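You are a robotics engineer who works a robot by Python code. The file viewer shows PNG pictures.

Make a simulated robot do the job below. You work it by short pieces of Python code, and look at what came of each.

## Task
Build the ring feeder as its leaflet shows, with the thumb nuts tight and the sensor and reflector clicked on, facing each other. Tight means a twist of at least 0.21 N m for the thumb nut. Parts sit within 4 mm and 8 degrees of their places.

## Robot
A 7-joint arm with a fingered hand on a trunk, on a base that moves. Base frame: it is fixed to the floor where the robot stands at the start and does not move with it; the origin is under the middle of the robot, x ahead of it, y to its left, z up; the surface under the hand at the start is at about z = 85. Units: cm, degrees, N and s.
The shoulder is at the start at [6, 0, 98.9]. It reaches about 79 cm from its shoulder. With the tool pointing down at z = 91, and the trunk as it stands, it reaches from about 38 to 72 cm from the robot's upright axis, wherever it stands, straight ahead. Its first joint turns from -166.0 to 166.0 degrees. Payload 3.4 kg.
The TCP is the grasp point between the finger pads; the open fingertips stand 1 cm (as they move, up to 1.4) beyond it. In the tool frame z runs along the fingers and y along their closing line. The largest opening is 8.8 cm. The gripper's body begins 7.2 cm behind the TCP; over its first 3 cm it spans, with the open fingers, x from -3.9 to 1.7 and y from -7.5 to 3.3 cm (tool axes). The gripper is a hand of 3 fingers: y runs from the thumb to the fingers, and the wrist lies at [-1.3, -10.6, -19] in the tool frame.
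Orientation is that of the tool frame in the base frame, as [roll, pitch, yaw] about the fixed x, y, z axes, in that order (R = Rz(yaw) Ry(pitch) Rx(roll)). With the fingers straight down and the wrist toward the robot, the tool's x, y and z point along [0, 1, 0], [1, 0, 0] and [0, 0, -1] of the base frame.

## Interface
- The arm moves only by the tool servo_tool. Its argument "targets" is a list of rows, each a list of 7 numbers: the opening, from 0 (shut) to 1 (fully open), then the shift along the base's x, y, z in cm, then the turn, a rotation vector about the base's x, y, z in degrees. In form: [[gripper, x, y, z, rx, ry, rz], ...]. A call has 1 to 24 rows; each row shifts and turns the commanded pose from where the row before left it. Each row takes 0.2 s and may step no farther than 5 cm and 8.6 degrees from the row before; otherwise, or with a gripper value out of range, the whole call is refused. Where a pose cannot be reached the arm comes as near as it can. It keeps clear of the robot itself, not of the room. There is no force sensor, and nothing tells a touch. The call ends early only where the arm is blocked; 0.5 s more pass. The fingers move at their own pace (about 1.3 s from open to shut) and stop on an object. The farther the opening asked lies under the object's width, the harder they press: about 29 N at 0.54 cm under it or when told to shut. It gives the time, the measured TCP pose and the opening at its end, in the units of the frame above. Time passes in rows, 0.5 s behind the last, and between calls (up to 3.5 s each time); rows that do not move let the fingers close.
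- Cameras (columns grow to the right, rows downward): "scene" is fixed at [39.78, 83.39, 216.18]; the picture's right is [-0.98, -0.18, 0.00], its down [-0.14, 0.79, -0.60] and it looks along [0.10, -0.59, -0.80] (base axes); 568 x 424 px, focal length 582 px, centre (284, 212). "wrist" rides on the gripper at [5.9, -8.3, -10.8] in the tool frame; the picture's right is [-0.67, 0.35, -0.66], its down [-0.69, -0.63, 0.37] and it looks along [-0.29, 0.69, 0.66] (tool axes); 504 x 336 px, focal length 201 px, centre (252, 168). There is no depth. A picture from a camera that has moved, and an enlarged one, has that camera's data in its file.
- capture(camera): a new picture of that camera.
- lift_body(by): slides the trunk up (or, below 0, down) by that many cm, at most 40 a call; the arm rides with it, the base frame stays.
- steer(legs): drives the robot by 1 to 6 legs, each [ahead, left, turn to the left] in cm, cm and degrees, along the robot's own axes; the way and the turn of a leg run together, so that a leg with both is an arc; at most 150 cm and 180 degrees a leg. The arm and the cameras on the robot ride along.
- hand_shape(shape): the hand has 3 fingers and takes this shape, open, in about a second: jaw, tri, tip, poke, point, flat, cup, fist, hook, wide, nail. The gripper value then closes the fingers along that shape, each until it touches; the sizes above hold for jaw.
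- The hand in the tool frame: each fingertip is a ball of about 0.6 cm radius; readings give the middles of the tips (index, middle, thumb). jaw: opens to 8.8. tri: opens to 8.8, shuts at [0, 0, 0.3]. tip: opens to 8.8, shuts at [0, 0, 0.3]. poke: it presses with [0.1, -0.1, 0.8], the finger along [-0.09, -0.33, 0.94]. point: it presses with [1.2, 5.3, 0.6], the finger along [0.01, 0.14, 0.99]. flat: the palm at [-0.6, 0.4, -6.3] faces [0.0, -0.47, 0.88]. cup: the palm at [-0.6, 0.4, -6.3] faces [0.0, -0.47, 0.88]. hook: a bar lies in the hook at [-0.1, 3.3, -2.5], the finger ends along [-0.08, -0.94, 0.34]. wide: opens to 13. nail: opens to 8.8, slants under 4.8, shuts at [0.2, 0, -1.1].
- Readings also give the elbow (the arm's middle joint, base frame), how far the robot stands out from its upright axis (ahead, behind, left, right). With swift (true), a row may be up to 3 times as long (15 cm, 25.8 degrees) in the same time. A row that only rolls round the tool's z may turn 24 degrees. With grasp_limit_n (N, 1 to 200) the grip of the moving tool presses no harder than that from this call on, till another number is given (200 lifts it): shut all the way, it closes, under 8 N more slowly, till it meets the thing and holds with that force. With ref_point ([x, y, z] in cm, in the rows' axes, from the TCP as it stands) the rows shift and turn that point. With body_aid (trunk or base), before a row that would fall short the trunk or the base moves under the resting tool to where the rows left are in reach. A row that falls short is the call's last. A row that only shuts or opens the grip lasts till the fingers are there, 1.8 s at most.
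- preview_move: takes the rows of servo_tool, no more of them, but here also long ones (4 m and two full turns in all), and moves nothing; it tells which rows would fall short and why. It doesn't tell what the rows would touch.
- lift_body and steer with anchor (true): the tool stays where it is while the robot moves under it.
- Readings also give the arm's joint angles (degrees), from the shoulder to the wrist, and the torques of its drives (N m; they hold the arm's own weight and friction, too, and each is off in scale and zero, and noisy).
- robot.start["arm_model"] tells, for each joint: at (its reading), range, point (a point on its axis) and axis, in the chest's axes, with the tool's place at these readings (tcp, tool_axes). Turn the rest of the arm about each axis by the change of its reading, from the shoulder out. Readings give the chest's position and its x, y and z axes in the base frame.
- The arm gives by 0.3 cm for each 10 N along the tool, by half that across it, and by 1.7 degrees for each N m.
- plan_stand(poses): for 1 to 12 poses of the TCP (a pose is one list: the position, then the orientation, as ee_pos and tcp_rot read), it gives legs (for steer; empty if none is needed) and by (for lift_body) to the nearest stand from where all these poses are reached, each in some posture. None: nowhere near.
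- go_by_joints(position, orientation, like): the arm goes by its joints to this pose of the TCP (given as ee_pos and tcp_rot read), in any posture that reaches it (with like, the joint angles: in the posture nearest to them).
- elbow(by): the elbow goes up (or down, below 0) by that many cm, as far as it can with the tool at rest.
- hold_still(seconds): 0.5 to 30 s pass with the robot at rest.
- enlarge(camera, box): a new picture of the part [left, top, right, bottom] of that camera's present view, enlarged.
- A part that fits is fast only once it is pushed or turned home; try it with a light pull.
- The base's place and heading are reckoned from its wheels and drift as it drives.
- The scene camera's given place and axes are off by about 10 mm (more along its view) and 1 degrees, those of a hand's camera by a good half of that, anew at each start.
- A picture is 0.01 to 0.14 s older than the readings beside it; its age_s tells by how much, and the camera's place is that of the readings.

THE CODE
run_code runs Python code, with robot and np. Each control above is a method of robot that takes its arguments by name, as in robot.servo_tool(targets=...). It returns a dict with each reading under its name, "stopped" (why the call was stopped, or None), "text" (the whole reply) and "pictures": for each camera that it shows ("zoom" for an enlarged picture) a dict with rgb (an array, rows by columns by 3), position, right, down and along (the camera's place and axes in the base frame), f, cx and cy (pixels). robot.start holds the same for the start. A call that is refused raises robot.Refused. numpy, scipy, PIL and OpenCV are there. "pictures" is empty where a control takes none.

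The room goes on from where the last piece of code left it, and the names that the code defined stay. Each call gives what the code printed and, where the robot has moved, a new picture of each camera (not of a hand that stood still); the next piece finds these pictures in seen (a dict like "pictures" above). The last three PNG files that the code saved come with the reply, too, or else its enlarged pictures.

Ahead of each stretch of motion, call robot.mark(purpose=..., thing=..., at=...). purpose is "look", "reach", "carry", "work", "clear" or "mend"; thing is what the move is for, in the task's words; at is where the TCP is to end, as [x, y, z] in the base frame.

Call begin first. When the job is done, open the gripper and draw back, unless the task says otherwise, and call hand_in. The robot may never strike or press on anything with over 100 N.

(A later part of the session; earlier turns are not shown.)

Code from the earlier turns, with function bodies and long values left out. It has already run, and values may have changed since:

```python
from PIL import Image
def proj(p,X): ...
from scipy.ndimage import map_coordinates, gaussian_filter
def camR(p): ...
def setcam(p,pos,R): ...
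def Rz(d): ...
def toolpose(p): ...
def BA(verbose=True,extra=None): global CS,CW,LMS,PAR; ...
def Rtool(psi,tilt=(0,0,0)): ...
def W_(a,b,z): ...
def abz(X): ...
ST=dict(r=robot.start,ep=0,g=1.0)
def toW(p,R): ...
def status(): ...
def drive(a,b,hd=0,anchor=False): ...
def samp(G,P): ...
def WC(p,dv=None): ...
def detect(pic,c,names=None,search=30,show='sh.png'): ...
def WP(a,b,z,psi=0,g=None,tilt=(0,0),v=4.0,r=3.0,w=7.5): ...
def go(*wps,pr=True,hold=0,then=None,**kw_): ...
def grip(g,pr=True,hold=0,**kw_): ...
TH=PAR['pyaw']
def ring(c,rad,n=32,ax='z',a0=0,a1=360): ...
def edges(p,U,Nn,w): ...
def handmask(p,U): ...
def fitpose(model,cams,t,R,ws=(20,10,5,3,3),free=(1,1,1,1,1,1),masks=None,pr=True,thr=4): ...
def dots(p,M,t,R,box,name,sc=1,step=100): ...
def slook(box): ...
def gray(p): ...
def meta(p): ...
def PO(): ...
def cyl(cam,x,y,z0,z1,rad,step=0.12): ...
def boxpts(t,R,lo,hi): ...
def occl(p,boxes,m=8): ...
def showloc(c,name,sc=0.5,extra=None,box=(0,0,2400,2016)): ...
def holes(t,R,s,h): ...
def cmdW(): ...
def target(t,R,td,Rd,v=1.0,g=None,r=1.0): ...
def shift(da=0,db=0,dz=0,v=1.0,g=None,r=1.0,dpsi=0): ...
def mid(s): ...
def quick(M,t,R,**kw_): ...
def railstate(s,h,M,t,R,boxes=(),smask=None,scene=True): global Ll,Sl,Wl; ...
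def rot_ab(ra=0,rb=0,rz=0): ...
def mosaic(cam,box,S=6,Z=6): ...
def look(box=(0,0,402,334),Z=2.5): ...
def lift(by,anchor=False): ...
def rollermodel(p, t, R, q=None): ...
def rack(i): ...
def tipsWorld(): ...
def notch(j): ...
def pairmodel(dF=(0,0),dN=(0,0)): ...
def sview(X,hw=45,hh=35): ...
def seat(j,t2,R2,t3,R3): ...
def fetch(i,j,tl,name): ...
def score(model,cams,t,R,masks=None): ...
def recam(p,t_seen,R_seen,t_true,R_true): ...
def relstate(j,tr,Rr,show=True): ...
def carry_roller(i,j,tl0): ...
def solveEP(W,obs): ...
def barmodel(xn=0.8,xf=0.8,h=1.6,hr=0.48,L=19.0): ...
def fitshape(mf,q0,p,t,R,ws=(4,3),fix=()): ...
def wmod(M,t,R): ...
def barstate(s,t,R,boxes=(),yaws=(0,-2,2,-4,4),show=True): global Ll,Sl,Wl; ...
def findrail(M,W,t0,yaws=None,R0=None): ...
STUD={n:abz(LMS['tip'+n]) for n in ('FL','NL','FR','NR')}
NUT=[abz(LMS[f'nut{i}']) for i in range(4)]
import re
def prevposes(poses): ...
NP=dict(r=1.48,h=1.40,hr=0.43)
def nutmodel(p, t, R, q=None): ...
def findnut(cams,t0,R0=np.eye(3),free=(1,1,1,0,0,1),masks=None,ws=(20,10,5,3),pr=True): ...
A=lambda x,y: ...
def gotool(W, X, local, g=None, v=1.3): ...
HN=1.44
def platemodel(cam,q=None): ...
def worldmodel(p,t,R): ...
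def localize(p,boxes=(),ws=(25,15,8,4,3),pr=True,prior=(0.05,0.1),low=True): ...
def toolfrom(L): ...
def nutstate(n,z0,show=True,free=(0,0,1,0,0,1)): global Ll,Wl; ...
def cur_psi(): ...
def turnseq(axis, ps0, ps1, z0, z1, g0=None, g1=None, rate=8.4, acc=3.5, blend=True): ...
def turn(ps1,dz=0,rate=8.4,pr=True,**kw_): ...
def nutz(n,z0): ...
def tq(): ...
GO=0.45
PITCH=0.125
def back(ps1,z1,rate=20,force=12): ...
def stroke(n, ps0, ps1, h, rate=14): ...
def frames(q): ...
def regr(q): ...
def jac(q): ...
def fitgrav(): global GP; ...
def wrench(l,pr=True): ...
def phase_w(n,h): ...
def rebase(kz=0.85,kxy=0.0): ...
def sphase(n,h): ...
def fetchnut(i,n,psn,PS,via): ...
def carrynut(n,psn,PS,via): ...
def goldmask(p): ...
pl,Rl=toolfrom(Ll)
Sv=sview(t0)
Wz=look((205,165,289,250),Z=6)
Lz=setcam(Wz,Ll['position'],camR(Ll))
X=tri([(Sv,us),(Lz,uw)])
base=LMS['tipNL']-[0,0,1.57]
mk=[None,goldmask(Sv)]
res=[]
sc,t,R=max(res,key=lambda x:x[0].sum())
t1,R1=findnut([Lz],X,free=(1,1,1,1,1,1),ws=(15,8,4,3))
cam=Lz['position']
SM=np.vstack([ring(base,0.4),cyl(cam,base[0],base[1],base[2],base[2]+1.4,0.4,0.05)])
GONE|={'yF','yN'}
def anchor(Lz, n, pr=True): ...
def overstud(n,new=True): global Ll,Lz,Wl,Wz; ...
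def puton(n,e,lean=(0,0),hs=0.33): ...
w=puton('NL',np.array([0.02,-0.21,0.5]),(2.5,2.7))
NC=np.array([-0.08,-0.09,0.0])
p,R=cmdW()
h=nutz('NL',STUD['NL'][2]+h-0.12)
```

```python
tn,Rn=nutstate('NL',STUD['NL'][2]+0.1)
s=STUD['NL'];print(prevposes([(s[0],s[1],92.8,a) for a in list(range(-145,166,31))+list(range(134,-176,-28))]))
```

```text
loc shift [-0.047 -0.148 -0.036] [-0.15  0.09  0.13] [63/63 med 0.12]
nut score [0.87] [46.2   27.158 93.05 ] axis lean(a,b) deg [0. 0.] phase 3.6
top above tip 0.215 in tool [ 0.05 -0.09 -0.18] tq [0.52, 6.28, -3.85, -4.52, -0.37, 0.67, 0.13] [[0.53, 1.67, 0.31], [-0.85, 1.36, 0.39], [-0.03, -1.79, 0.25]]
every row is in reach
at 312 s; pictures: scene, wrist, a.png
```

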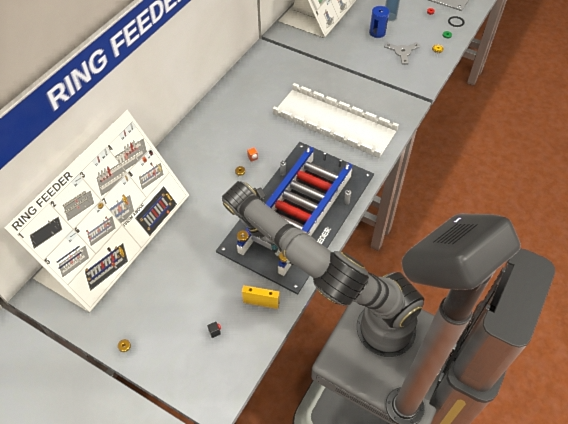

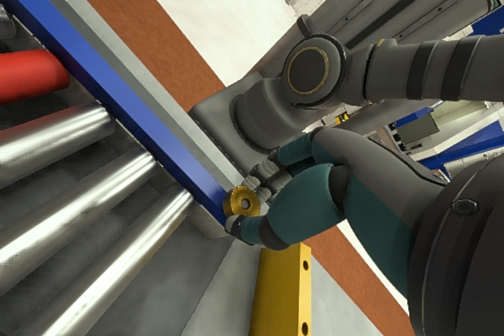

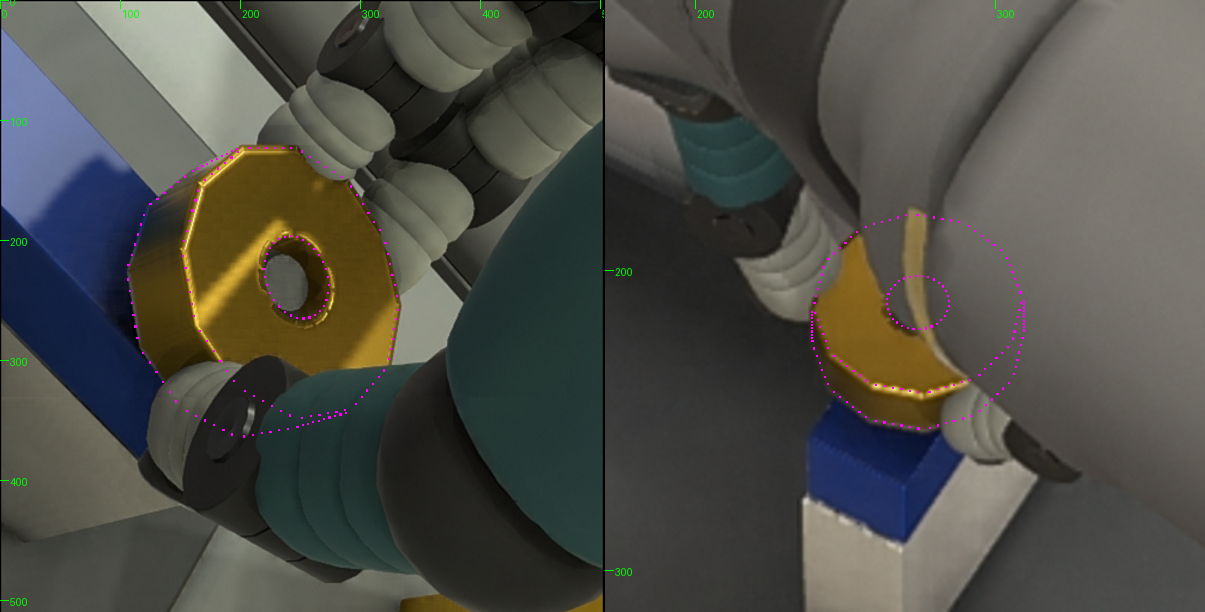

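```python
def stroke(n,ps0,ps1,h,rate=14,force=14):
    rebase(0.7);back(ps0,STUD[n][2]+h-0.25,force=force);w0=wrench(ST['r'],False)
    dz=-PITCH*(ps0-ps1)/360;turn(ps1,dz=dz,rate=rate);w=wrench(ST['r']);print('   start force',w0[:3].round(1),ST['r']['fingertips'])
    return h+dz,-w[5]
h=0.15;NC=np.array([-0.1,-0.06,0]);ST['axis']=W_(46.16,27.33,0)[:2]
for i in range(2):
    h,tw=stroke('NL',160,-175,h)
    if tw>0.22: break
print(h);tn,Rn=nutstate('NL',STUD['NL'][2]+h);nutz('NL',STUD['NL'][2]+h)
```

```text
t=326.5 abz=[46.13 27.12 92.74] psi=-175.45 tilt=[-0.22  0.28] w=2.01 q=[116, -35, 102, 97, 19, 111, 154] zc=94.85 stop=None err=[ 0.03 -0.1   0.12] [-0.23  0.28 -0.45]
t=326.5 force(a,b,z)=[3.1 5.7 4.9] twist cw=0.077 (+-0.052)
   start force [1.3 0.2 0.5] [[0.5, 1.65, 0.3], [-0.88, 1.56, 0.27], [0.06, -1.75, 0.22]]
t=341.2 abz=[46.17 27.44 92.82] psi=-175.25 tilt=[-0.19 -0.12] w=2.05 q=[116, -34, 102, 97, 19, 111, 154] zc=94.91 stop=None err=[0.06 0.22 0.32] [-0.19 -0.12 -0.25]
t=341.2 force(a,b,z)=[ 0.7 -2.1  2.5] twist cw=-0.024 (+-0.052)
   start force [-1.1  0.5 -3. ] [[0.42, 1.77, 0.26], [-1.06, 1.36, 0.3], [0.09, -1.77, 0.21]]
-0.0826388888888889
loc shift [-0.051 -0.155 -0.037] [-0.15  0.09  0.14] [62/62 med 0.14]
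nut score [0.84] [46.2   27.158 92.818] axis lean(a,b) deg [0. 0.] phase 21.1
top above tip -0.018 in tool [ 0.06 -0.04 -0.08] tq [1.04, 7.08, -3.97, -3.73, -0.7, 0.32, 0.06] [[0.42, 1.77, 0.26], [-1.06, 1.36, 0.3], [0.09, -1.77, 0.21]]
scene: top above tip -0.138 score [0.52] phase 18.0
at 341 s; pictures: scene, wrist, a.png
```

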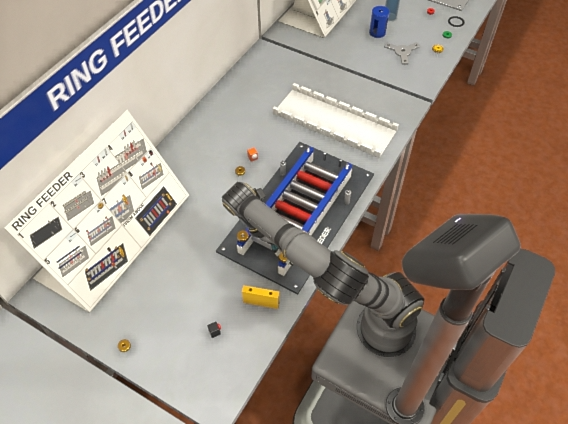

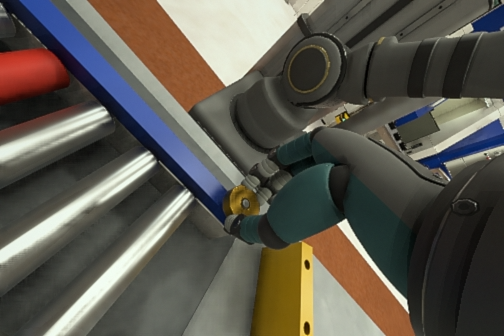

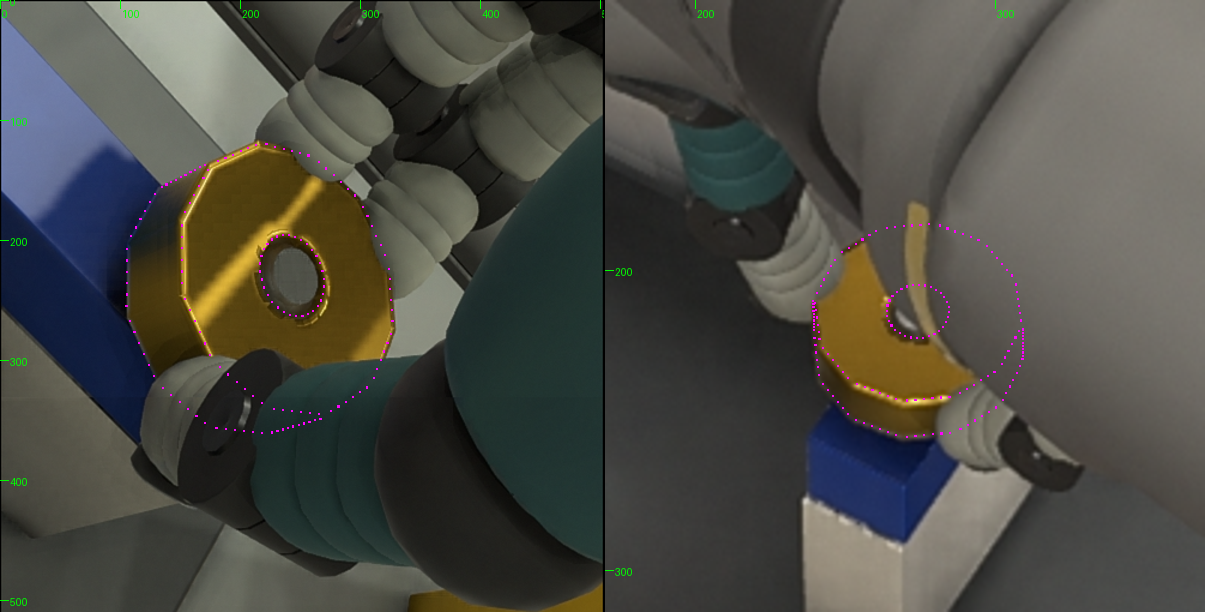

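```python
rebase(0.0,0.6);ST['axis']=W_(46.2,27.31,0)[:2];h=-0.04
h,tw=stroke('NL',160,-175,h)
tn,Rn=nutstate('NL',STUD['NL'][2]+h)
```

```text
t=354.9 abz=[46.12 26.99 92.56] psi=-175.45 tilt=[-0.22  0.18] w=2.08 q=[-38, 17, -39, 97, 6, 107, 173] zc=94.92 stop=None err=[-0.03 -0.22  0.13] [-0.22  0.18 -0.45]
t=354.9 force(a,b,z)=[1.3 5.  4.5] twist cw=-0.016 (+-0.052)
   start force [1.7 2.6 0.4] [[0.58, 1.46, 0.32], [-0.9, 1.69, 0.3], [0.07, -1.65, 0.24]]
loc shift [-0.033 -0.103 -0.027] [-0.14  0.06  0.05] [62/62 med 0.08]
nut score [0.84] [46.2   27.158 92.743] axis lean(a,b) deg [0. 0.] phase 13.3
top above tip -0.092 in tool [-0.24 -0.09 -0.2 ] tq [-1.51, -7.77, -0.22, -5.57, 0.81, 0.76, -0.11] [[0.58, 1.46, 0.32], [-0.9, 1.69, 0.3], [0.07, -1.65, 0.24]]
at 355 s; pictures: scene, wrist, a.png
```

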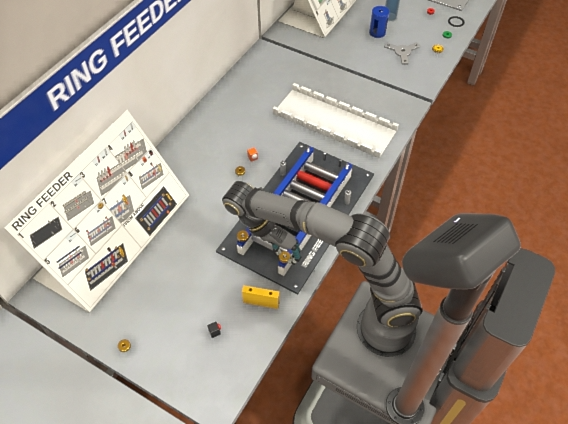

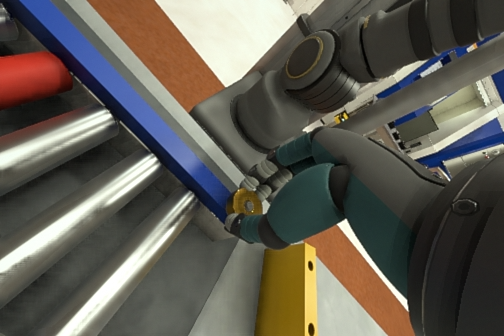

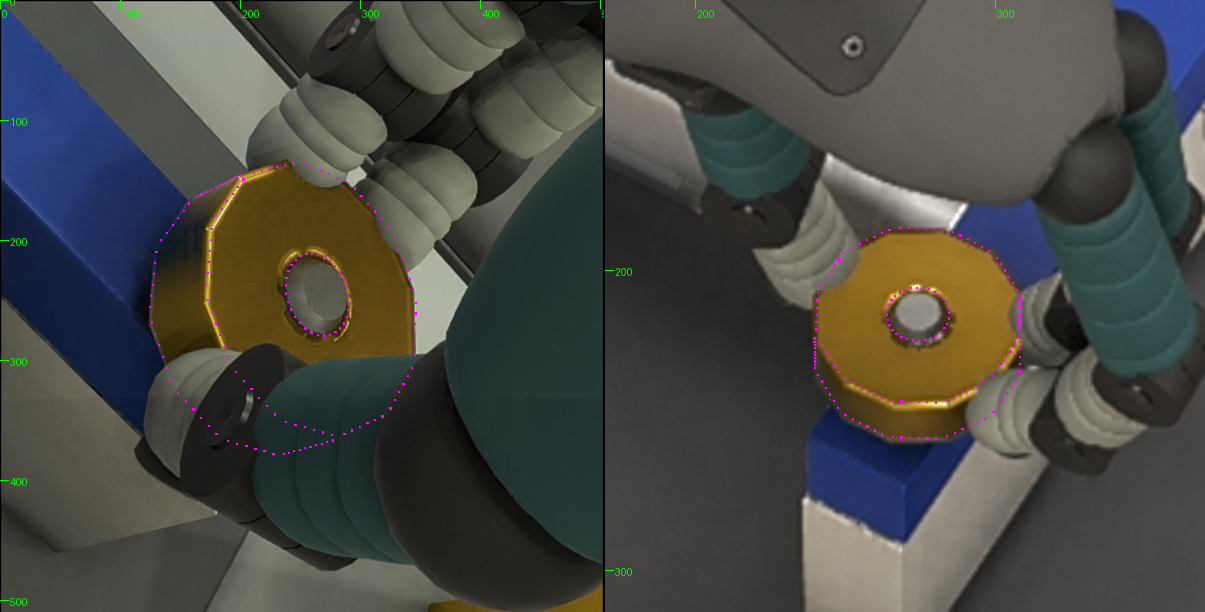

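```python
def tighten(n,ps0,first,psmin,h,step=28):
    if ps0 is not None: rebase(0.7,0.5);back(ps0,STUD[n][2]+h-0.3,force=200);status();wrench(ST['r'])
    ps=ST['psi'];d=first;hist=[]
    while ps-d>=psmin:
        ps-=d;turn(ps,dz=-PITCH*d/360,pr=False);w=wrench(ST['r']);tw=-w[5];hist.append(tw);print('    psi',round(ps),'j7',ST['r']['joint torques'][6],ST['r']['width'],ST['r']['fingertips'])
        if tw>0.36: return True
        d=step if tw<0.16 else float(np.clip((0.44-tw)/0.0115,8,step))
        if len(hist)>3 and min(hist[-3:])>0.16 and hist[-1]<hist[-3]+0.05: print('plateau');return False
    return False
ok=tighten('NL',120,60,-170,-0.14);print(ok);status()
tn,Rn=nutstate('NL',STUD['NL'][2]-0.18)
```

```text
t=361.5 abz=[46.15 27.22 92.41] psi=119.45 tilt=[-0.09 -0.05] w=1.85 q=[-103, -67, -74, 107, -26, 92, -81] zc=94.91 stop=None err=[ 0.07 -0.09  0.01] [-0.09 -0.05 -0.55]
t=361.5 force(a,b,z)=[ 0.8 -0.3  1.5] twist cw=0.000 (+-0.050)
t=363.9 force(a,b,z)=[-3.7  2.7  0.1] twist cw=0.031 (+-0.053)
    psi 60 j7 0.2 1.58 [[0.37, 1.58, 0.4], [-1.06, 1.21, 0.3], [0.12, -1.77, 0.28]]
t=365.5 force(a,b,z)=[-1.2  6.1 -0.6] twist cw=0.107 (+-0.056)
    psi 32 j7 0.31 1.57 [[0.42, 1.51, 0.35], [-0.88, 1.29, 0.29], [0.0, -1.83, 0.19]]
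t=367.1 force(a,b,z)=[-0.3  5.2  0.3] twist cw=0.108 (+-0.055)
    psi 4 j7 0.28 1.56 [[0.45, 1.44, 0.32], [-0.88, 1.29, 0.29], [0.0, -1.83, 0.19]]
t=368.8 force(a,b,z)=[2.7 3.6 0.6] twist cw=0.157 (+-0.052)
    psi -24 j7 0.3 1.56 [[0.37, 1.53, 0.31], [-0.84, 1.22, 0.38], [-0.09, -1.83, 0.18]]
t=370.3 force(a,b,z)=[3.3 1.7 0.5] twist cw=0.204 (+-0.050)
    psi -52 j7 0.31 1.57 [[0.37, 1.53, 0.31], [-1.06, 1.41, 0.3], [-0.38, -1.88, 0.23]]
t=371.8 force(a,b,z)=[1.6 2.6 0.4] twist cw=0.385 (+-0.051)
    psi -73 j7 0.39 1.53 [[0.37, 1.53, 0.31], [-0.97, 1.37, 0.41], [-0.46, -1.71, 0.25]]
True
t=371.8 abz=[46.35 27.32 92.42] psi=-72.45 tilt=[-0.1  -0.35] w=1.53 q=[-5, -14, 18, 128, -35, 72, 107] zc=94.93 stop=None err=[0.04 0.03 0.09] [-0.1  -0.35  0.08]
loc shift [-0.042 -0.213  0.01 ] [-0.06 -0.09  0.06] [266/367 med 0.59]
nut score [0.69] [46.2   27.158 92.661] axis lean(a,b) deg [0. 0.] phase 18.1
top above tip -0.174 in tool [-0.12 -0.04 -0.25] tq [-0.38, -3.57, -0.05, -5.53, -0.11, -0.28, 0.39] [[0.37, 1.53, 0.31], [-0.97, 1.37, 0.41], [-0.46, -1.71, 0.25]]
at 372 s; pictures: scene, wrist, a.png
```

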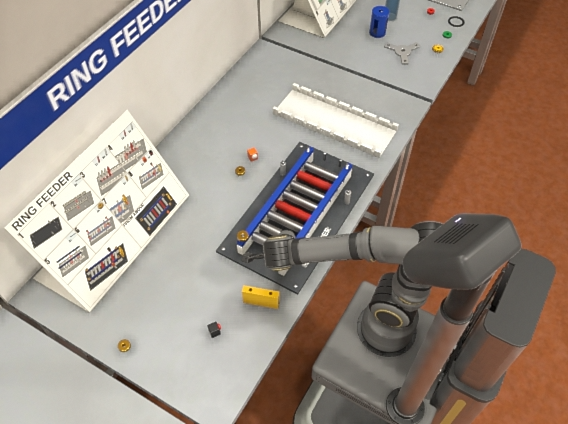

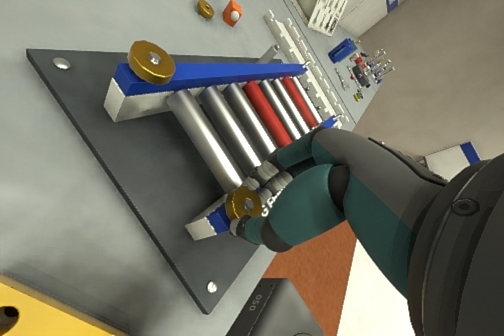

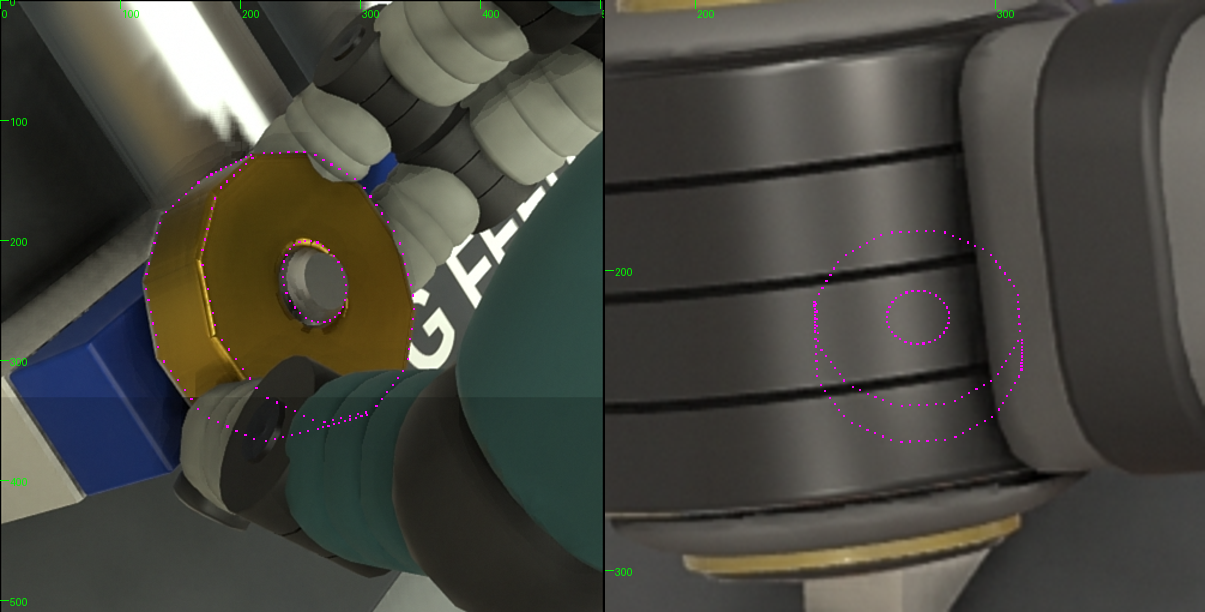

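```python
turn(ST['psi']-9,pr=False);wrench(ST['r']);print(ST['r']['fingertips'],ST['r']['joint torques'])
tn,Rn=nutstate('NL',STUD['NL'][2]-0.18,show=False)
Image.new('RGB',(8,8)).save('z.png')
nn=NUT[1]
for psn in (36,):
    print(prevposes([(46.3,27.3,97,-80),(57,46,98,-20),(nn[0],nn[1],93,psn),(nn[0],nn[1],86.2,psn),(nn[0]-1,nn[1]-1,93,psn),(58,35,98,50),(50,5,98,70),(46.2,-7.2,94.5,80)]+[(46.2,-7.2,93,a) for a in range(60,-181,-20)]))
```

```text
t=373.1 force(a,b,z)=[5.  1.7 0.2] twist cw=0.480 (+-0.051)
[[0.35, 1.48, 0.4], [-1.12, 1.4, 0.25], [-0.24, -1.77, 0.15]] [0.07, -4.1, -0.37, -6.18, -0.54, -0.68, 0.56]
loc shift [-0.001 -0.186  0.053] [-0.02 -0.05  0.05] [258/377 med 0.66]
nut score [0.73] [46.2   27.158 92.61 ] axis lean(a,b) deg [0. 0.] phase 16.5
top above tip -0.225 in tool [-0.13 -0.04 -0.18] tq [0.07, -4.1, -0.37, -6.18, -0.54, -0.68, 0.56] [[0.35, 1.48, 0.4], [-1.12, 1.4, 0.25], [-0.24, -1.77, 0.15]]
every row is in reach
at 373 s; pictures: scene, wrist, z.png
```

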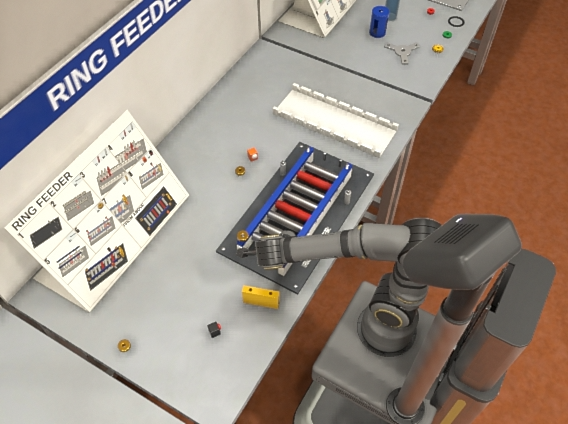

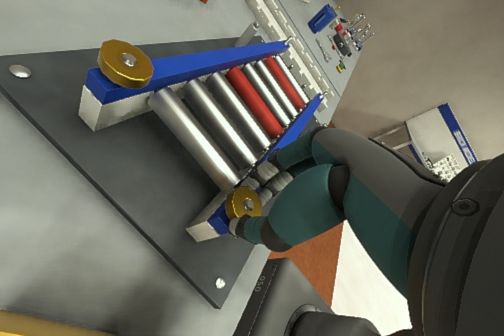

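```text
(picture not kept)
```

```python
robot.mark(purpose='clear',thing='thumb nut',at=(cmdW()[0]+[0,0,4]).tolist())
grip(GO);rebase(0.6,0.5);GONE|={'tipNL'}
fetchnut(1,'NR',36,125,(0,0))
s=STUD['NR'];p0=abz(cmdW()[0])
robot.mark(purpose='carry',thing='thumb nut',at=W_(*s).tolist())
go(WP(p0[0],p0[1],92,36,v=2.5,r=3),WP(p0[0]-5,p0[1]-10,98,40,r=6),WP(55,30,98.5,50))
drive(11.3,10)
W=look(Z=4);D=detect(W,W,names=['scFL','scFR','scNL','scNR','nut0','tipFR','tipNR'],search=45)
```

```text
t=374.5 abz=[46.32 27.3  92.5 ] psi=-81.95 tilt=[-0.17 -0.23] w=4.02 q=[-4, -10, 19, 124, -34, 78, 115] zc=94.79 stop=None err=[0.02 0.03 0.17] [-0.17 -0.23 -0.42]
t=379.4 abz=[68.65 64.51 86.2 ] psi=35.45 tilt=[0.1 0.2] w=4.02 q=[-20, 56, 37, 50, -40, 45, 16] zc=95.02 stop=None err=[ 0.06  0.07 -0.05] [ 0.1   0.2  -0.55]
t=381.1 abz=[68.65 64.51 86.21] psi=35.45 tilt=[0.1 0.2] w=2.32 q=[-20, 56, 37, 50, -40, 45, 16] zc=95.01 stop=None err=[ 0.06  0.07 -0.04] [ 0.1   0.2  -0.55]
[[0.54, 1.68, 0.31], [-0.86, 1.7, 0.36], [0.05, -1.89, 0.2]]
t=384.7 abz=[55.11 30.   98.67] psi=49.45 tilt=[-0.05 -0.22] w=2.06 q=[103, 23, 109, 108, 5, 53, -49] zc=94.93 stop=None err=[0.11 0.   0.17] [-0.05 -0.22 -0.55]
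t=386.4 abz=[55.35 14.67 98.58] psi=49.75 tilt=[-0.06 -0.08] w=2.17 q=[103, 23, 109, 108, 5, 54, -49] zc=94.94 stop=None err=[0. 0. 0.] [0. 0. 0.]
[14.15, 4.88, -20.1] [48.2, 27.0, 27.9, 27.8]
{'scFL': (0.53, -0.6, [1.5, -12.7]), 'scNL': (0.68, -2.2, [15.0, -15.3]), 'nut0': (1.0, -0.7, [-3.0, -21.9])}
at 386 s; pictures: scene, wrist, sh.png
```

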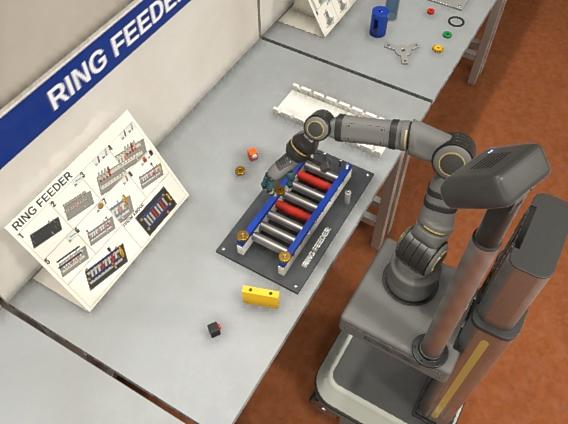

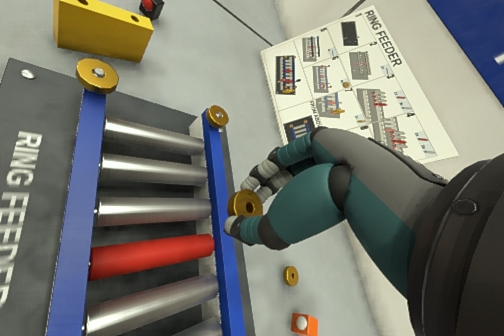

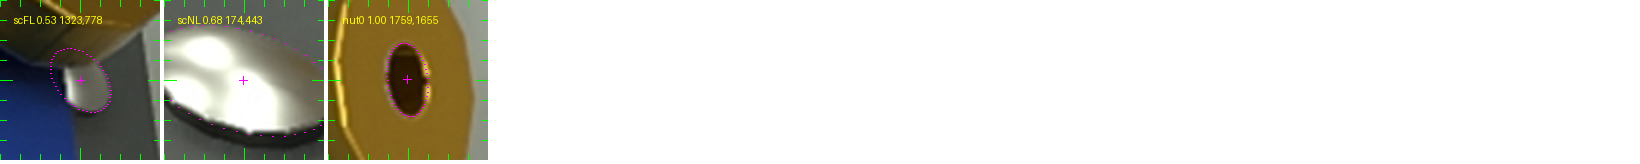

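```python
solveEP(W,{n:D[n][0] for n in ('scFL','scNL','nut0')})
W=WC(W['nom'])|dict(rgb=W['rgb'],nom=W['nom'])
G0=set(GONE);GONE-={'tipFL','tipNL'};D2=detect(W,W,names=['tipFL','tipNL'],search=12,show=None);GONE|=G0
solveEP(W,{**{n:D[n][0] for n in ('scFL','scNL','nut0')},**{n:D2[n][0] for n in D2 if D2[n][1]>0.7}})
W=WC(W['nom'])|dict(rgb=W['rgb'],nom=W['nom']);L=localize(W,ws=(10,5,3))
ST['cp'],ST['cR']=toolpose(W['nom']);status()
for n,a0,a1 in (('NR',125,-185),('NR',110,-185),('FR',100,-150)):
    s=STUD[n];print(n,prevposes([(50,4,98,0.5*(50+a0)),(s[0],s[1],95,a0)]+[(s[0],s[1],93,a) for a in np.linspace(a0,a1,11)]+[(s[0],s[1],93,a) for a in np.linspace(a1,a0,12)[1:]]))
Image.new('RGB',(8,8)).save('z.png')
```

```text
EP [ 0.25  0.44 -0.64] -> [-0.02  0.22 -0.8   0.02 -0.01 -0.02 -0.02  0.03 -0.04] res [-0.9  0.1  0.2 -0.2  0.8  0.1]
{'tipFL': (0.74, 0.1, [-0.4, -0.4]), 'tipNL': (0.98, 0.1, [-2.4, -1.3])}
EP [-0.02  0.22 -0.8 ] -> [-0.    0.19 -0.78  0.02 -0.01 -0.02 -0.03  0.   -0.03] res [-0.7 -0.2 -0.1 -0.9  1.2  0.3 -1.   0.1  0.6  0.6]
loc shift [-0.008  0.009  0.032] [-0.04 -0.03 -0.02] [151/174 med 0.17]
t=386.4 abz=[55.21 14.24 98.58] psi=49.61 tilt=[-0.06 -0.08] w=2.17 q=[103, 23, 109, 108, 5, 54, -49] zc=94.94 stop=None err=[-0.06  0.04 -0.03] [-0.03  0.05 -0.01]
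NR every row is in reach
NR every row is in reach
FR every row is in reach
at 386 s; pictures: scene, wrist, z.png
```

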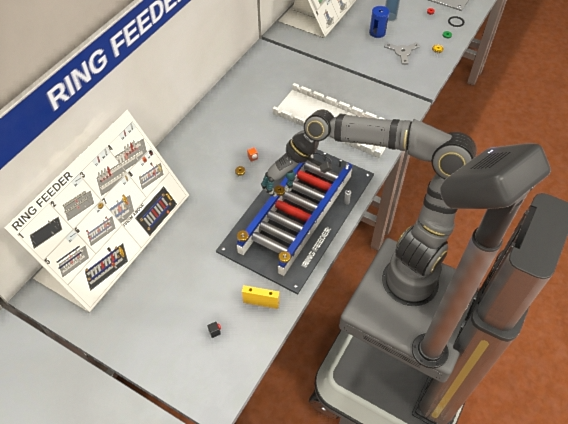

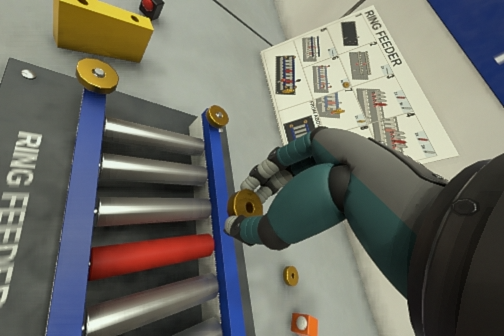

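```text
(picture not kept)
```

```python
def inhand(L):
    Wz=look((205,165,289,250),Z=6);Lz=setcam(Wz,L['position'],camR(L));pl,Rl=toolfrom(Lz);t0=pl+Rl@[-0.1,-0.1,-0.2]
    t,R=findnut([Lz],t0,free=(1,1,1,1,1,1),ws=(25,12,5,3));print(' wrist only',(Rl.T@(t-pl)).round(2))
    Sv=sview(t0);d=t-Lz['position'];d/=np.linalg.norm(d);res=[];mk=[None,goldmask(Sv)]
    for s_ in (-0.4,-0.2,0,0.2):
        t1,R1=fitpose(nutmodel,[Lz,Sv],t+s_*d,R,ws=(8,4,3),masks=mk,pr=False);res.append((score(nutmodel,[Lz,Sv],t1,R1),t1,R1))
    sc,t,R=max(res,key=lambda x:x[0].sum());print(' both',sc.round(2),(Rl.T@(t-pl)).round(2),'axis in tool',np.degrees((Rl.T@R[:,2])[:2]).round(1))
    return Rl.T@(t-pl),Rl.T@R
lcN,RlN=inhand(L)
PS=125;s=STUD['NR'];o=Rz(-TH)@Rtool(PS)@(lcN+RlN@[0,0,-HN]);g=s+[0,0,0.5]-o
go(WP(49,0,98.3,95,r=5),WP(g[0]+0.2,g[1]+0.5,g[2]+2.3,PS,r=2),WP(*g,PS,v=2));ST['psi']=PS
tn,Rn,e,lc=overstud('NR');pl,Rl=toolfrom(Lz);print('by in-hand pose',(Rz(-TH)@(pl+Rl@(lcN+RlN@[0,0,-HN])-LMS['tipNR'])).round(3))
```

```text
nut score [0.95] [55.516 13.861 98.743] axis lean(a,b) deg [-1.95 -5.45] phase 4.5
 wrist only [-0.41 -0.1  -0.1 ]
 both [0.86 0.74] [-0.38 -0.14 -0.16] axis in tool [-2.  1.]
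t=389.9 abz=[45.82 -7.32 94.74] psi=125.01 tilt=[-0.09  0.3 ] w=2.24 q=[86, 54, 88, 83, -23, 114, -120] zc=94.94 stop=None err=[-0.02 -0.02  0.12] [-0.09  0.3   0.01]
loc shift [ 0.032 -0.067 -0.012] [ 0.04 -0.14  0.  ] [119/150 med 0.19]
stud anchor shift 0.23 [-0.23  0.    0.  ]
nut score [0.96] [45.967 -7.352 94.936] axis lean(a,b) deg [4.88 1.88] phase 16.1
 wrist only [-0.355 -0.15   0.667] [-0.31 -0.22 -0.3 ]
 both [0.9  0.34] bore bottom - tip [-0.371  0.041  0.504] in tool [-0.4  -0.1  -0.13] lean [5.6 0.2]
by in-hand pose [-0.254 -0.05   0.523]
at 390 s; pictures: scene, wrist, a.png
```

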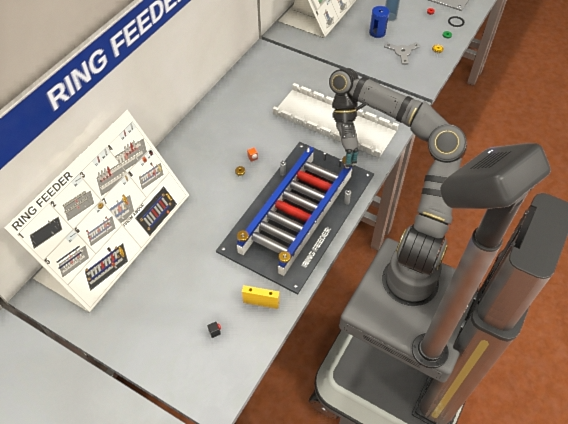

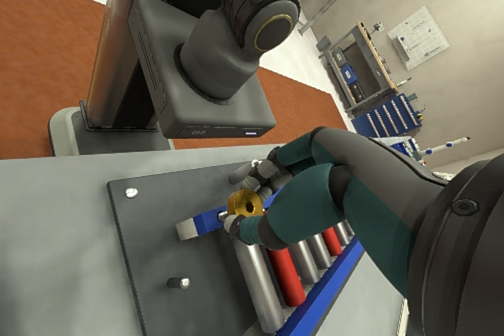

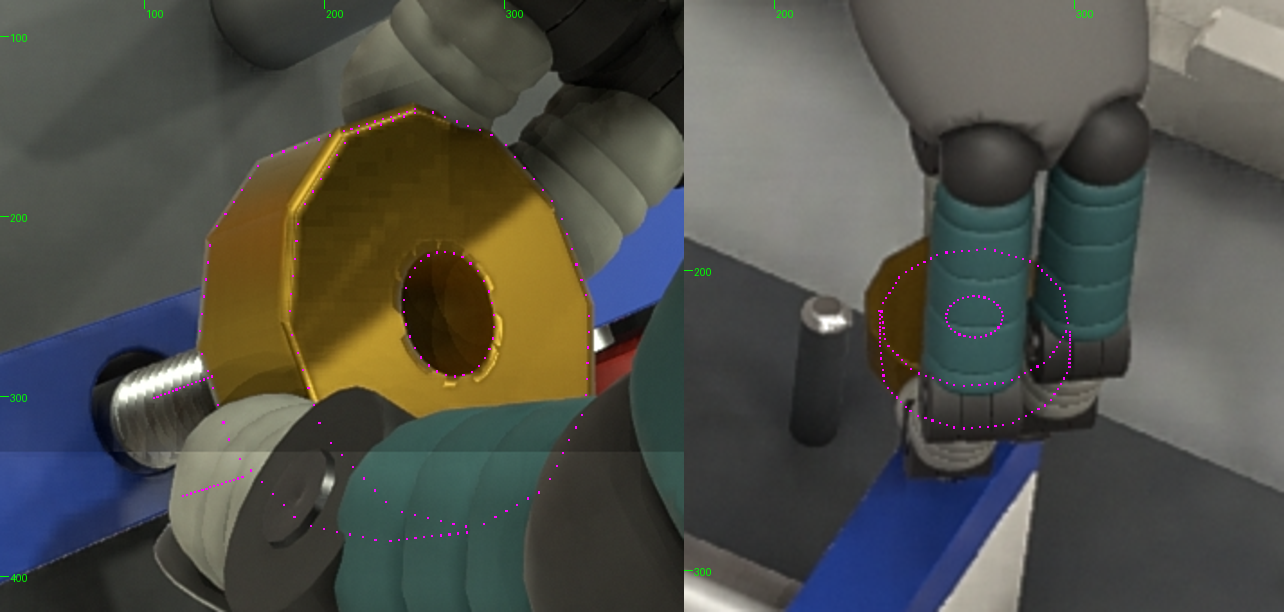

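```python
def anchor(Lz,n,pr=True): return Lz
w=puton('NR',np.array([-0.05,-0.06,0.55]),(2,2),hs=0.24)
tn,Rn=nutstate('NR',STUD['NR'][2]+0.25,show=False);h=tn[2]-STUD['NR'][2]
assert h<0.5 and abs(w[2])<8
NC=np.array([-0.36,-0.13,0.0]);p,R=cmdW();ST['axis']=(p+R@NC)[:2]-0.5*(Rz(TH)@w[:3])[:2]/20;print(abz([*ST['axis'],0]))
robot.mark(purpose='work',thing='thumb nut',at=[*ST['axis'],92.4])
turn(-185,dz=-PITCH*310/360-0.03,rate=14);wrench(ST['r']);print(ST['r']['fingertips'])
tn,Rn=nutstate('NR',STUD['NR'][2]+h-0.11);nutz('NR',STUD['NR'][2]+h-0.11)
```

```text
t=392.0 abz=[45.73 -7.26 93.01] psi=125.01 tilt=[-0.09  0.3 ] w=2.2 q=[86, 55, 87, 85, -24, 112, -121] zc=94.94 stop=None err=[-0.12  0.01  0.14] [-0.09  0.3   0.01]
t=392.0 force(a,b,z)=[ 0.7  0.3 -0.9] twist cw=0.074 (+-0.050)
[[0.39, 1.54, 0.3], [-0.99, 1.56, 0.33], [-0.03, -1.87, 0.19]]
loc shift [ 0.02  -0.063 -0.03 ] [-0.07 -0.03  0.08] [71/90 med 0.46]
nut score [0.79] [46.2   -7.249 93.088] axis lean(a,b) deg [0. 0.] phase 28.8
top above tip 0.253 in tool [-0.38 -0.14 -0.2 ] tq [-0.3, -9.01, 4.34, -2.4, 0.22, 0.01, 0.08] [[0.39, 1.54, 0.3], [-0.99, 1.56, 0.33], [-0.03, -1.87, 0.19]]
[46.20368357 -7.18175984  0.        ]
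t=398.1 abz=[45.91 -7.48 92.72] psi=174.61 tilt=[ 0.2  -0.02] w=2.28 q=[156, -37, 112, 88, 10, 107, 137] zc=94.91 stop=None err=[-0.14  0.05 -0.01] [ 0.2  -0.02 -0.39]
t=398.1 force(a,b,z)=[ 1.8  1.6 -3.6] twist cw=0.124 (+-0.052)
[[0.51, 1.58, 0.18], [-0.91, 1.66, 0.11], [0.19, -1.79, 0.19]]
loc shift [ 0.089 -0.107  0.014] [ 0.   -0.05  0.1 ] [134/172 med 0.25]
nut score [0.73] [46.2   -7.249 93.045] axis lean(a,b) deg [0. 0.] phase 3.7
top above tip 0.209 in tool [-0.4  -0.16 -0.35] tq [-0.31, 6.76, -1.9, -3.31, 0.41, 0.14, 0.03] [[0.51, 1.58, 0.18], [-0.91, 1.66, 0.11], [0.19, -1.79, 0.19]]
scene: top above tip -0.285 score [0.05] phase 11.0
at 398 s; pictures: scene, wrist, a.png
```

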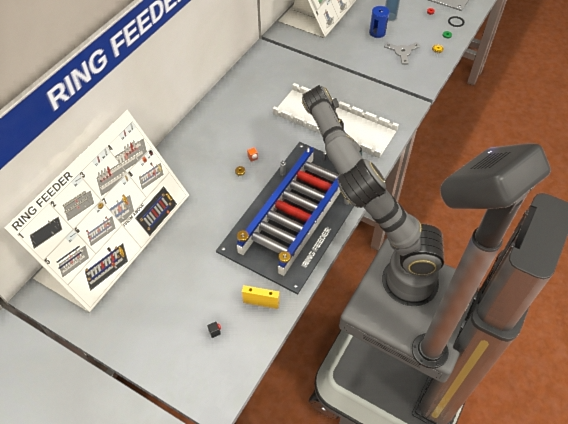

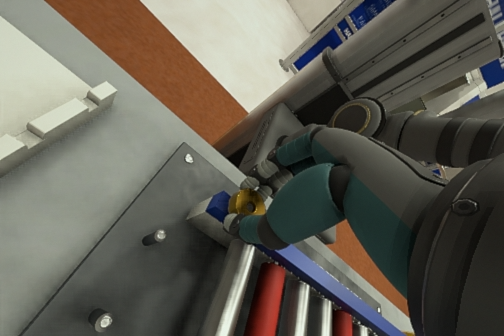

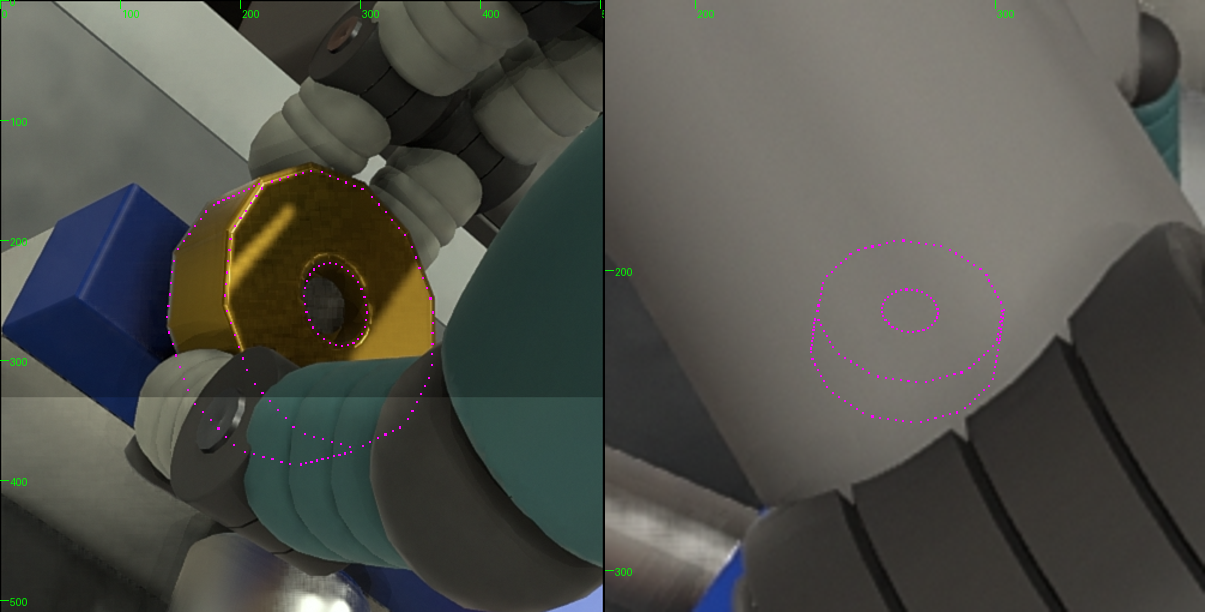

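```python
def safe(n,ps0,ps1):
    s=STUD[n];cur=ST['psi']
    for _ in range(6):
        A=list(np.linspace(cur,ps0,12)[1:]);B_=list(np.linspace(ps0,ps1,14)[1:])
        txt=prevposes([(s[0],s[1],92.7,a) for a in A+B_])
        if 'every row' in txt: return ps0,ps1
        r_=int(re.search(r'row (\d+)',txt).group(1));print('preview:',txt[:160])
        if r_<=13: ps0-=15
        else: ps1+=15
    raise RuntimeError('no stroke')
NC=np.array([-0.1,-0.06,0]);ST['axis']=W_(46.17,-7.2,0)[:2];h=0.21
for i in range(3):
    a0,a1=safe('NR',120,-180);rebase(0.0,0.4)
    h,tw=stroke('NR',a0,a1,h)
    if tw>0.25: break
print(h);tn,Rn=nutstate('NR',STUD['NR'][2]+h)
```

```text
t=410.2 abz=[46.   -7.36 92.39] psi=179.71 tilt=[-0.2  0.1] w=2.01 q=[154, -34, 114, 90, 6, 104, 136] zc=94.9 stop=None err=[-0.11 -0.06 -0.3 ] [-0.2   0.1  -0.29]
t=410.2 force(a,b,z)=[ 2.6 -3.9 -1.6] twist cw=0.128 (+-0.052)
   start force [-0.  -2.1  0.9] [[0.4, 1.56, 0.28], [-0.95, 1.49, 0.28], [0.01, -1.75, 0.2]]
t=421.9 abz=[46.06 -7.09 92.67] psi=179.61 tilt=[-0.1 -0.2] w=2.11 q=[154, -35, 114, 89, 7, 105, 136] zc=94.85 stop=None err=[-0.05  0.21  0.08] [-0.1  -0.2  -0.39]
t=421.9 force(a,b,z)=[ 2.1 -6.2  0.6] twist cw=0.092 (+-0.052)
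   start force [-0.2  0.2  0.6] [[0.51, 1.67, 0.35], [-0.95, 1.49, 0.28], [0.11, -1.83, 0.09]]
t=433.6 abz=[46.13 -7.49 92.71] psi=179.51 tilt=[ 0.1 -0. ] w=2.0 q=[155, -35, 114, 89, 7, 105, 136] zc=94.93 stop=None err=[ 0.02 -0.19  0.23] [ 0.1   0.   -0.49]
t=433.6 force(a,b,z)=[2.9 1.  1.1] twist cw=0.106 (+-0.052)
   start force [ 2.5 -1.1  0.2] [[0.5, 1.55, 0.28], [-0.99, 1.71, 0.4], [0.09, -1.7, 0.29]]
-0.10250000000000002
loc shift [ 0.051 -0.043  0.064] [-0.03  0.02  0.09] [145/195 med 0.56]
nut score [0.96] [46.2   -7.249 92.751] axis lean(a,b) deg [0. 0.] phase 6.3
top above tip -0.084 in tool [-0.24  0.02 -0.01] tq [-0.94, 7.52, -3.06, -4.36, 0.08, 0.11, 0.07] [[0.5, 1.55, 0.28], [-0.99, 1.71, 0.4], [0.09, -1.7, 0.29]]
at 434 s; pictures: scene, wrist, a.png
```

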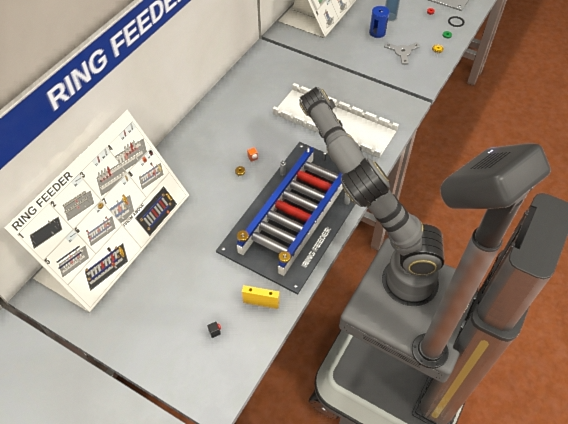

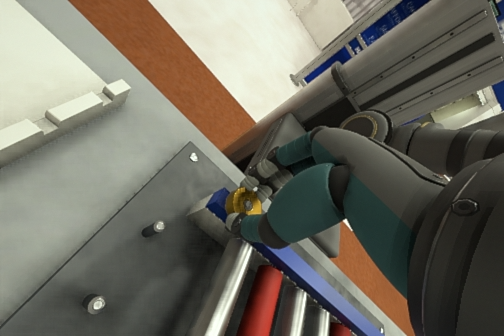

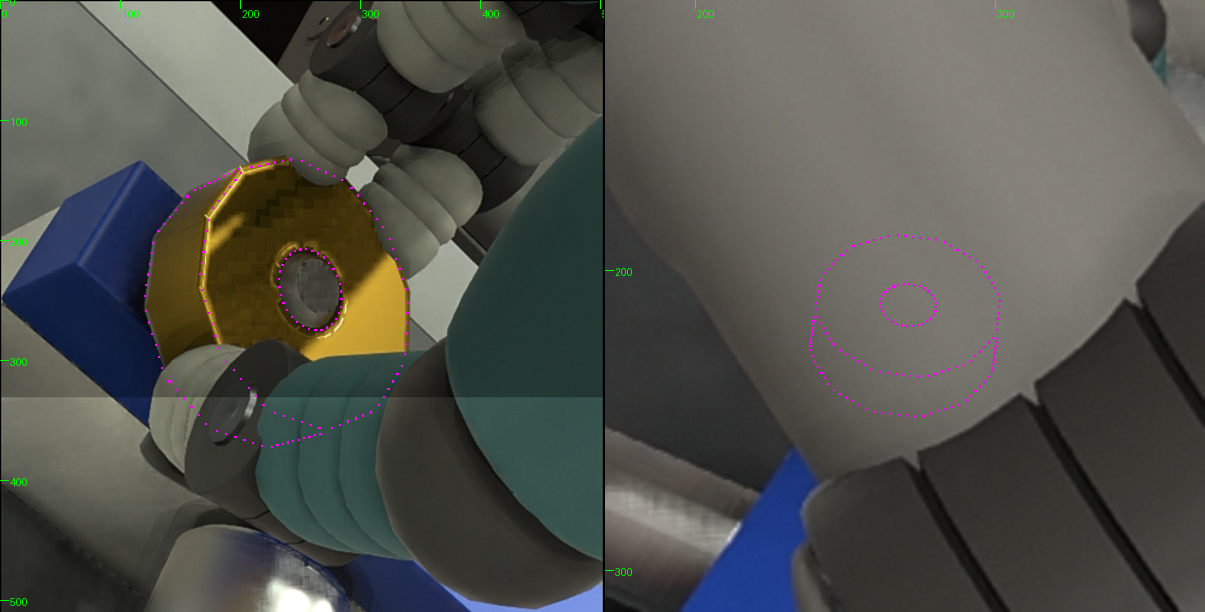

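```python
def tighten(n,ps0,first,psmin,h,step=28):
    if ps0 is not None: rebase(0.7,0.5);back(ps0,STUD[n][2]+h-0.3,force=200);status();wrench(ST['r'])
    ps=ST['psi'];d=first;hist=[]
    while ps-d>=psmin:
        ps-=d;turn(ps,dz=-PITCH*d/360,pr=False,rate=12 if d>60 else 8.4);w=wrench(ST['r']);tw=-w[5];hist.append(tw);print('    psi',round(ps),'j7',ST['r']['joint torques'][6],ST['r']['width'],ST['r']['fingertips'])
        if tw>0.41: return True
        d=step if tw<0.16 else float(np.clip((0.48-tw)/0.0105,7,step))
        if len(hist)>3 and min(hist[-3:])>0.25 and hist[-1]<hist[-3]+0.05: print('plateau');return False
    return False
a0,a1=safe('NR',120,-180)
ok=tighten('NR',a0,140,a1-5,-0.1);print(ok);status()
tn,Rn=nutstate('NR',STUD['NR'][2]-0.18)
```

```text
t=440.0 abz=[46.16 -7.2  92.62] psi=119.61 tilt=[ 0.14 -0.04] w=2.01 q=[87, 68, 99, 86, -33, 114, -106] zc=94.93 stop=None err=[0.1  0.   0.18] [ 0.14 -0.04 -0.39]
t=440.0 force(a,b,z)=[-1.8 -1.7  0.3] twist cw=-0.035 (+-0.050)
t=443.4 force(a,b,z)=[6.6 3.7 1. ] twist cw=0.040 (+-0.055)
    psi -20 j7 0.3 1.64 [[0.39, 1.65, 0.29], [-0.89, 1.34, 0.18], [-0.11, -1.72, 0.25]]
t=445.0 force(a,b,z)=[7.  1.  0.4] twist cw=0.102 (+-0.051)
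    psi -48 j7 0.34 1.59 [[0.25, 1.54, 0.33], [-0.98, 1.3, 0.19], [-0.05, -1.78, 0.19]]
t=446.7 force(a,b,z)=[ 8.2 -0.2  0.1] twist cw=0.102 (+-0.050)
    psi -76 j7 0.37 1.58 [[0.26, 1.59, 0.33], [-0.98, 1.31, 0.28], [-0.2, -1.77, 0.18]]
t=448.4 force(a,b,z)=[ 9.2 -3.2  1.5] twist cw=0.058 (+-0.051)
    psi -104 j7 0.39 1.59 [[0.26, 1.59, 0.33], [-0.98, 1.31, 0.28], [0.04, -1.62, 0.21]]
t=449.9 force(a,b,z)=[ 5.6 -6.4  1.4] twist cw=0.130 (+-0.051)
    psi -132 j7 0.39 1.6 [[0.27, 1.67, 0.33], [-0.99, 1.37, 0.3], [-0.05, -1.7, 0.2]]
t=451.7 force(a,b,z)=[ 4.2 -6.7  1.1] twist cw=-0.006 (+-0.051)
    psi -160 j7 0.25 1.61 [[0.41, 1.62, 0.41], [-0.96, 1.43, 0.25], [-0.28, -1.65, 0.15]]
False
t=451.7 abz=[46.08 -7.16 92.55] psi=-160.39 tilt=[0.19 0.07] w=1.61 q=[146, -28, 114, 96, -4, 95, 126] zc=94.96 stop=None err=[-0.07  0.15  0.21] [ 0.19  0.07 -0.39]
loc shift [ 0.212 -0.09   0.065] [ 0.01 -0.04  0.04] [99/165 med 0.57]
nut score [0.87] [46.2   -7.249 92.659] axis lean(a,b) deg [0. 0.] phase 5.8
top above tip -0.177 in tool [-0.06  0.03 -0.09] tq [0.96, 6.37, -4.27, -5.45, -1.25, -1.3, 0.25] [[0.41, 1.62, 0.41], [-0.96, 1.43, 0.25], [-0.28, -1.65, 0.15]]
at 452 s; pictures: scene, wrist, a.png
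```

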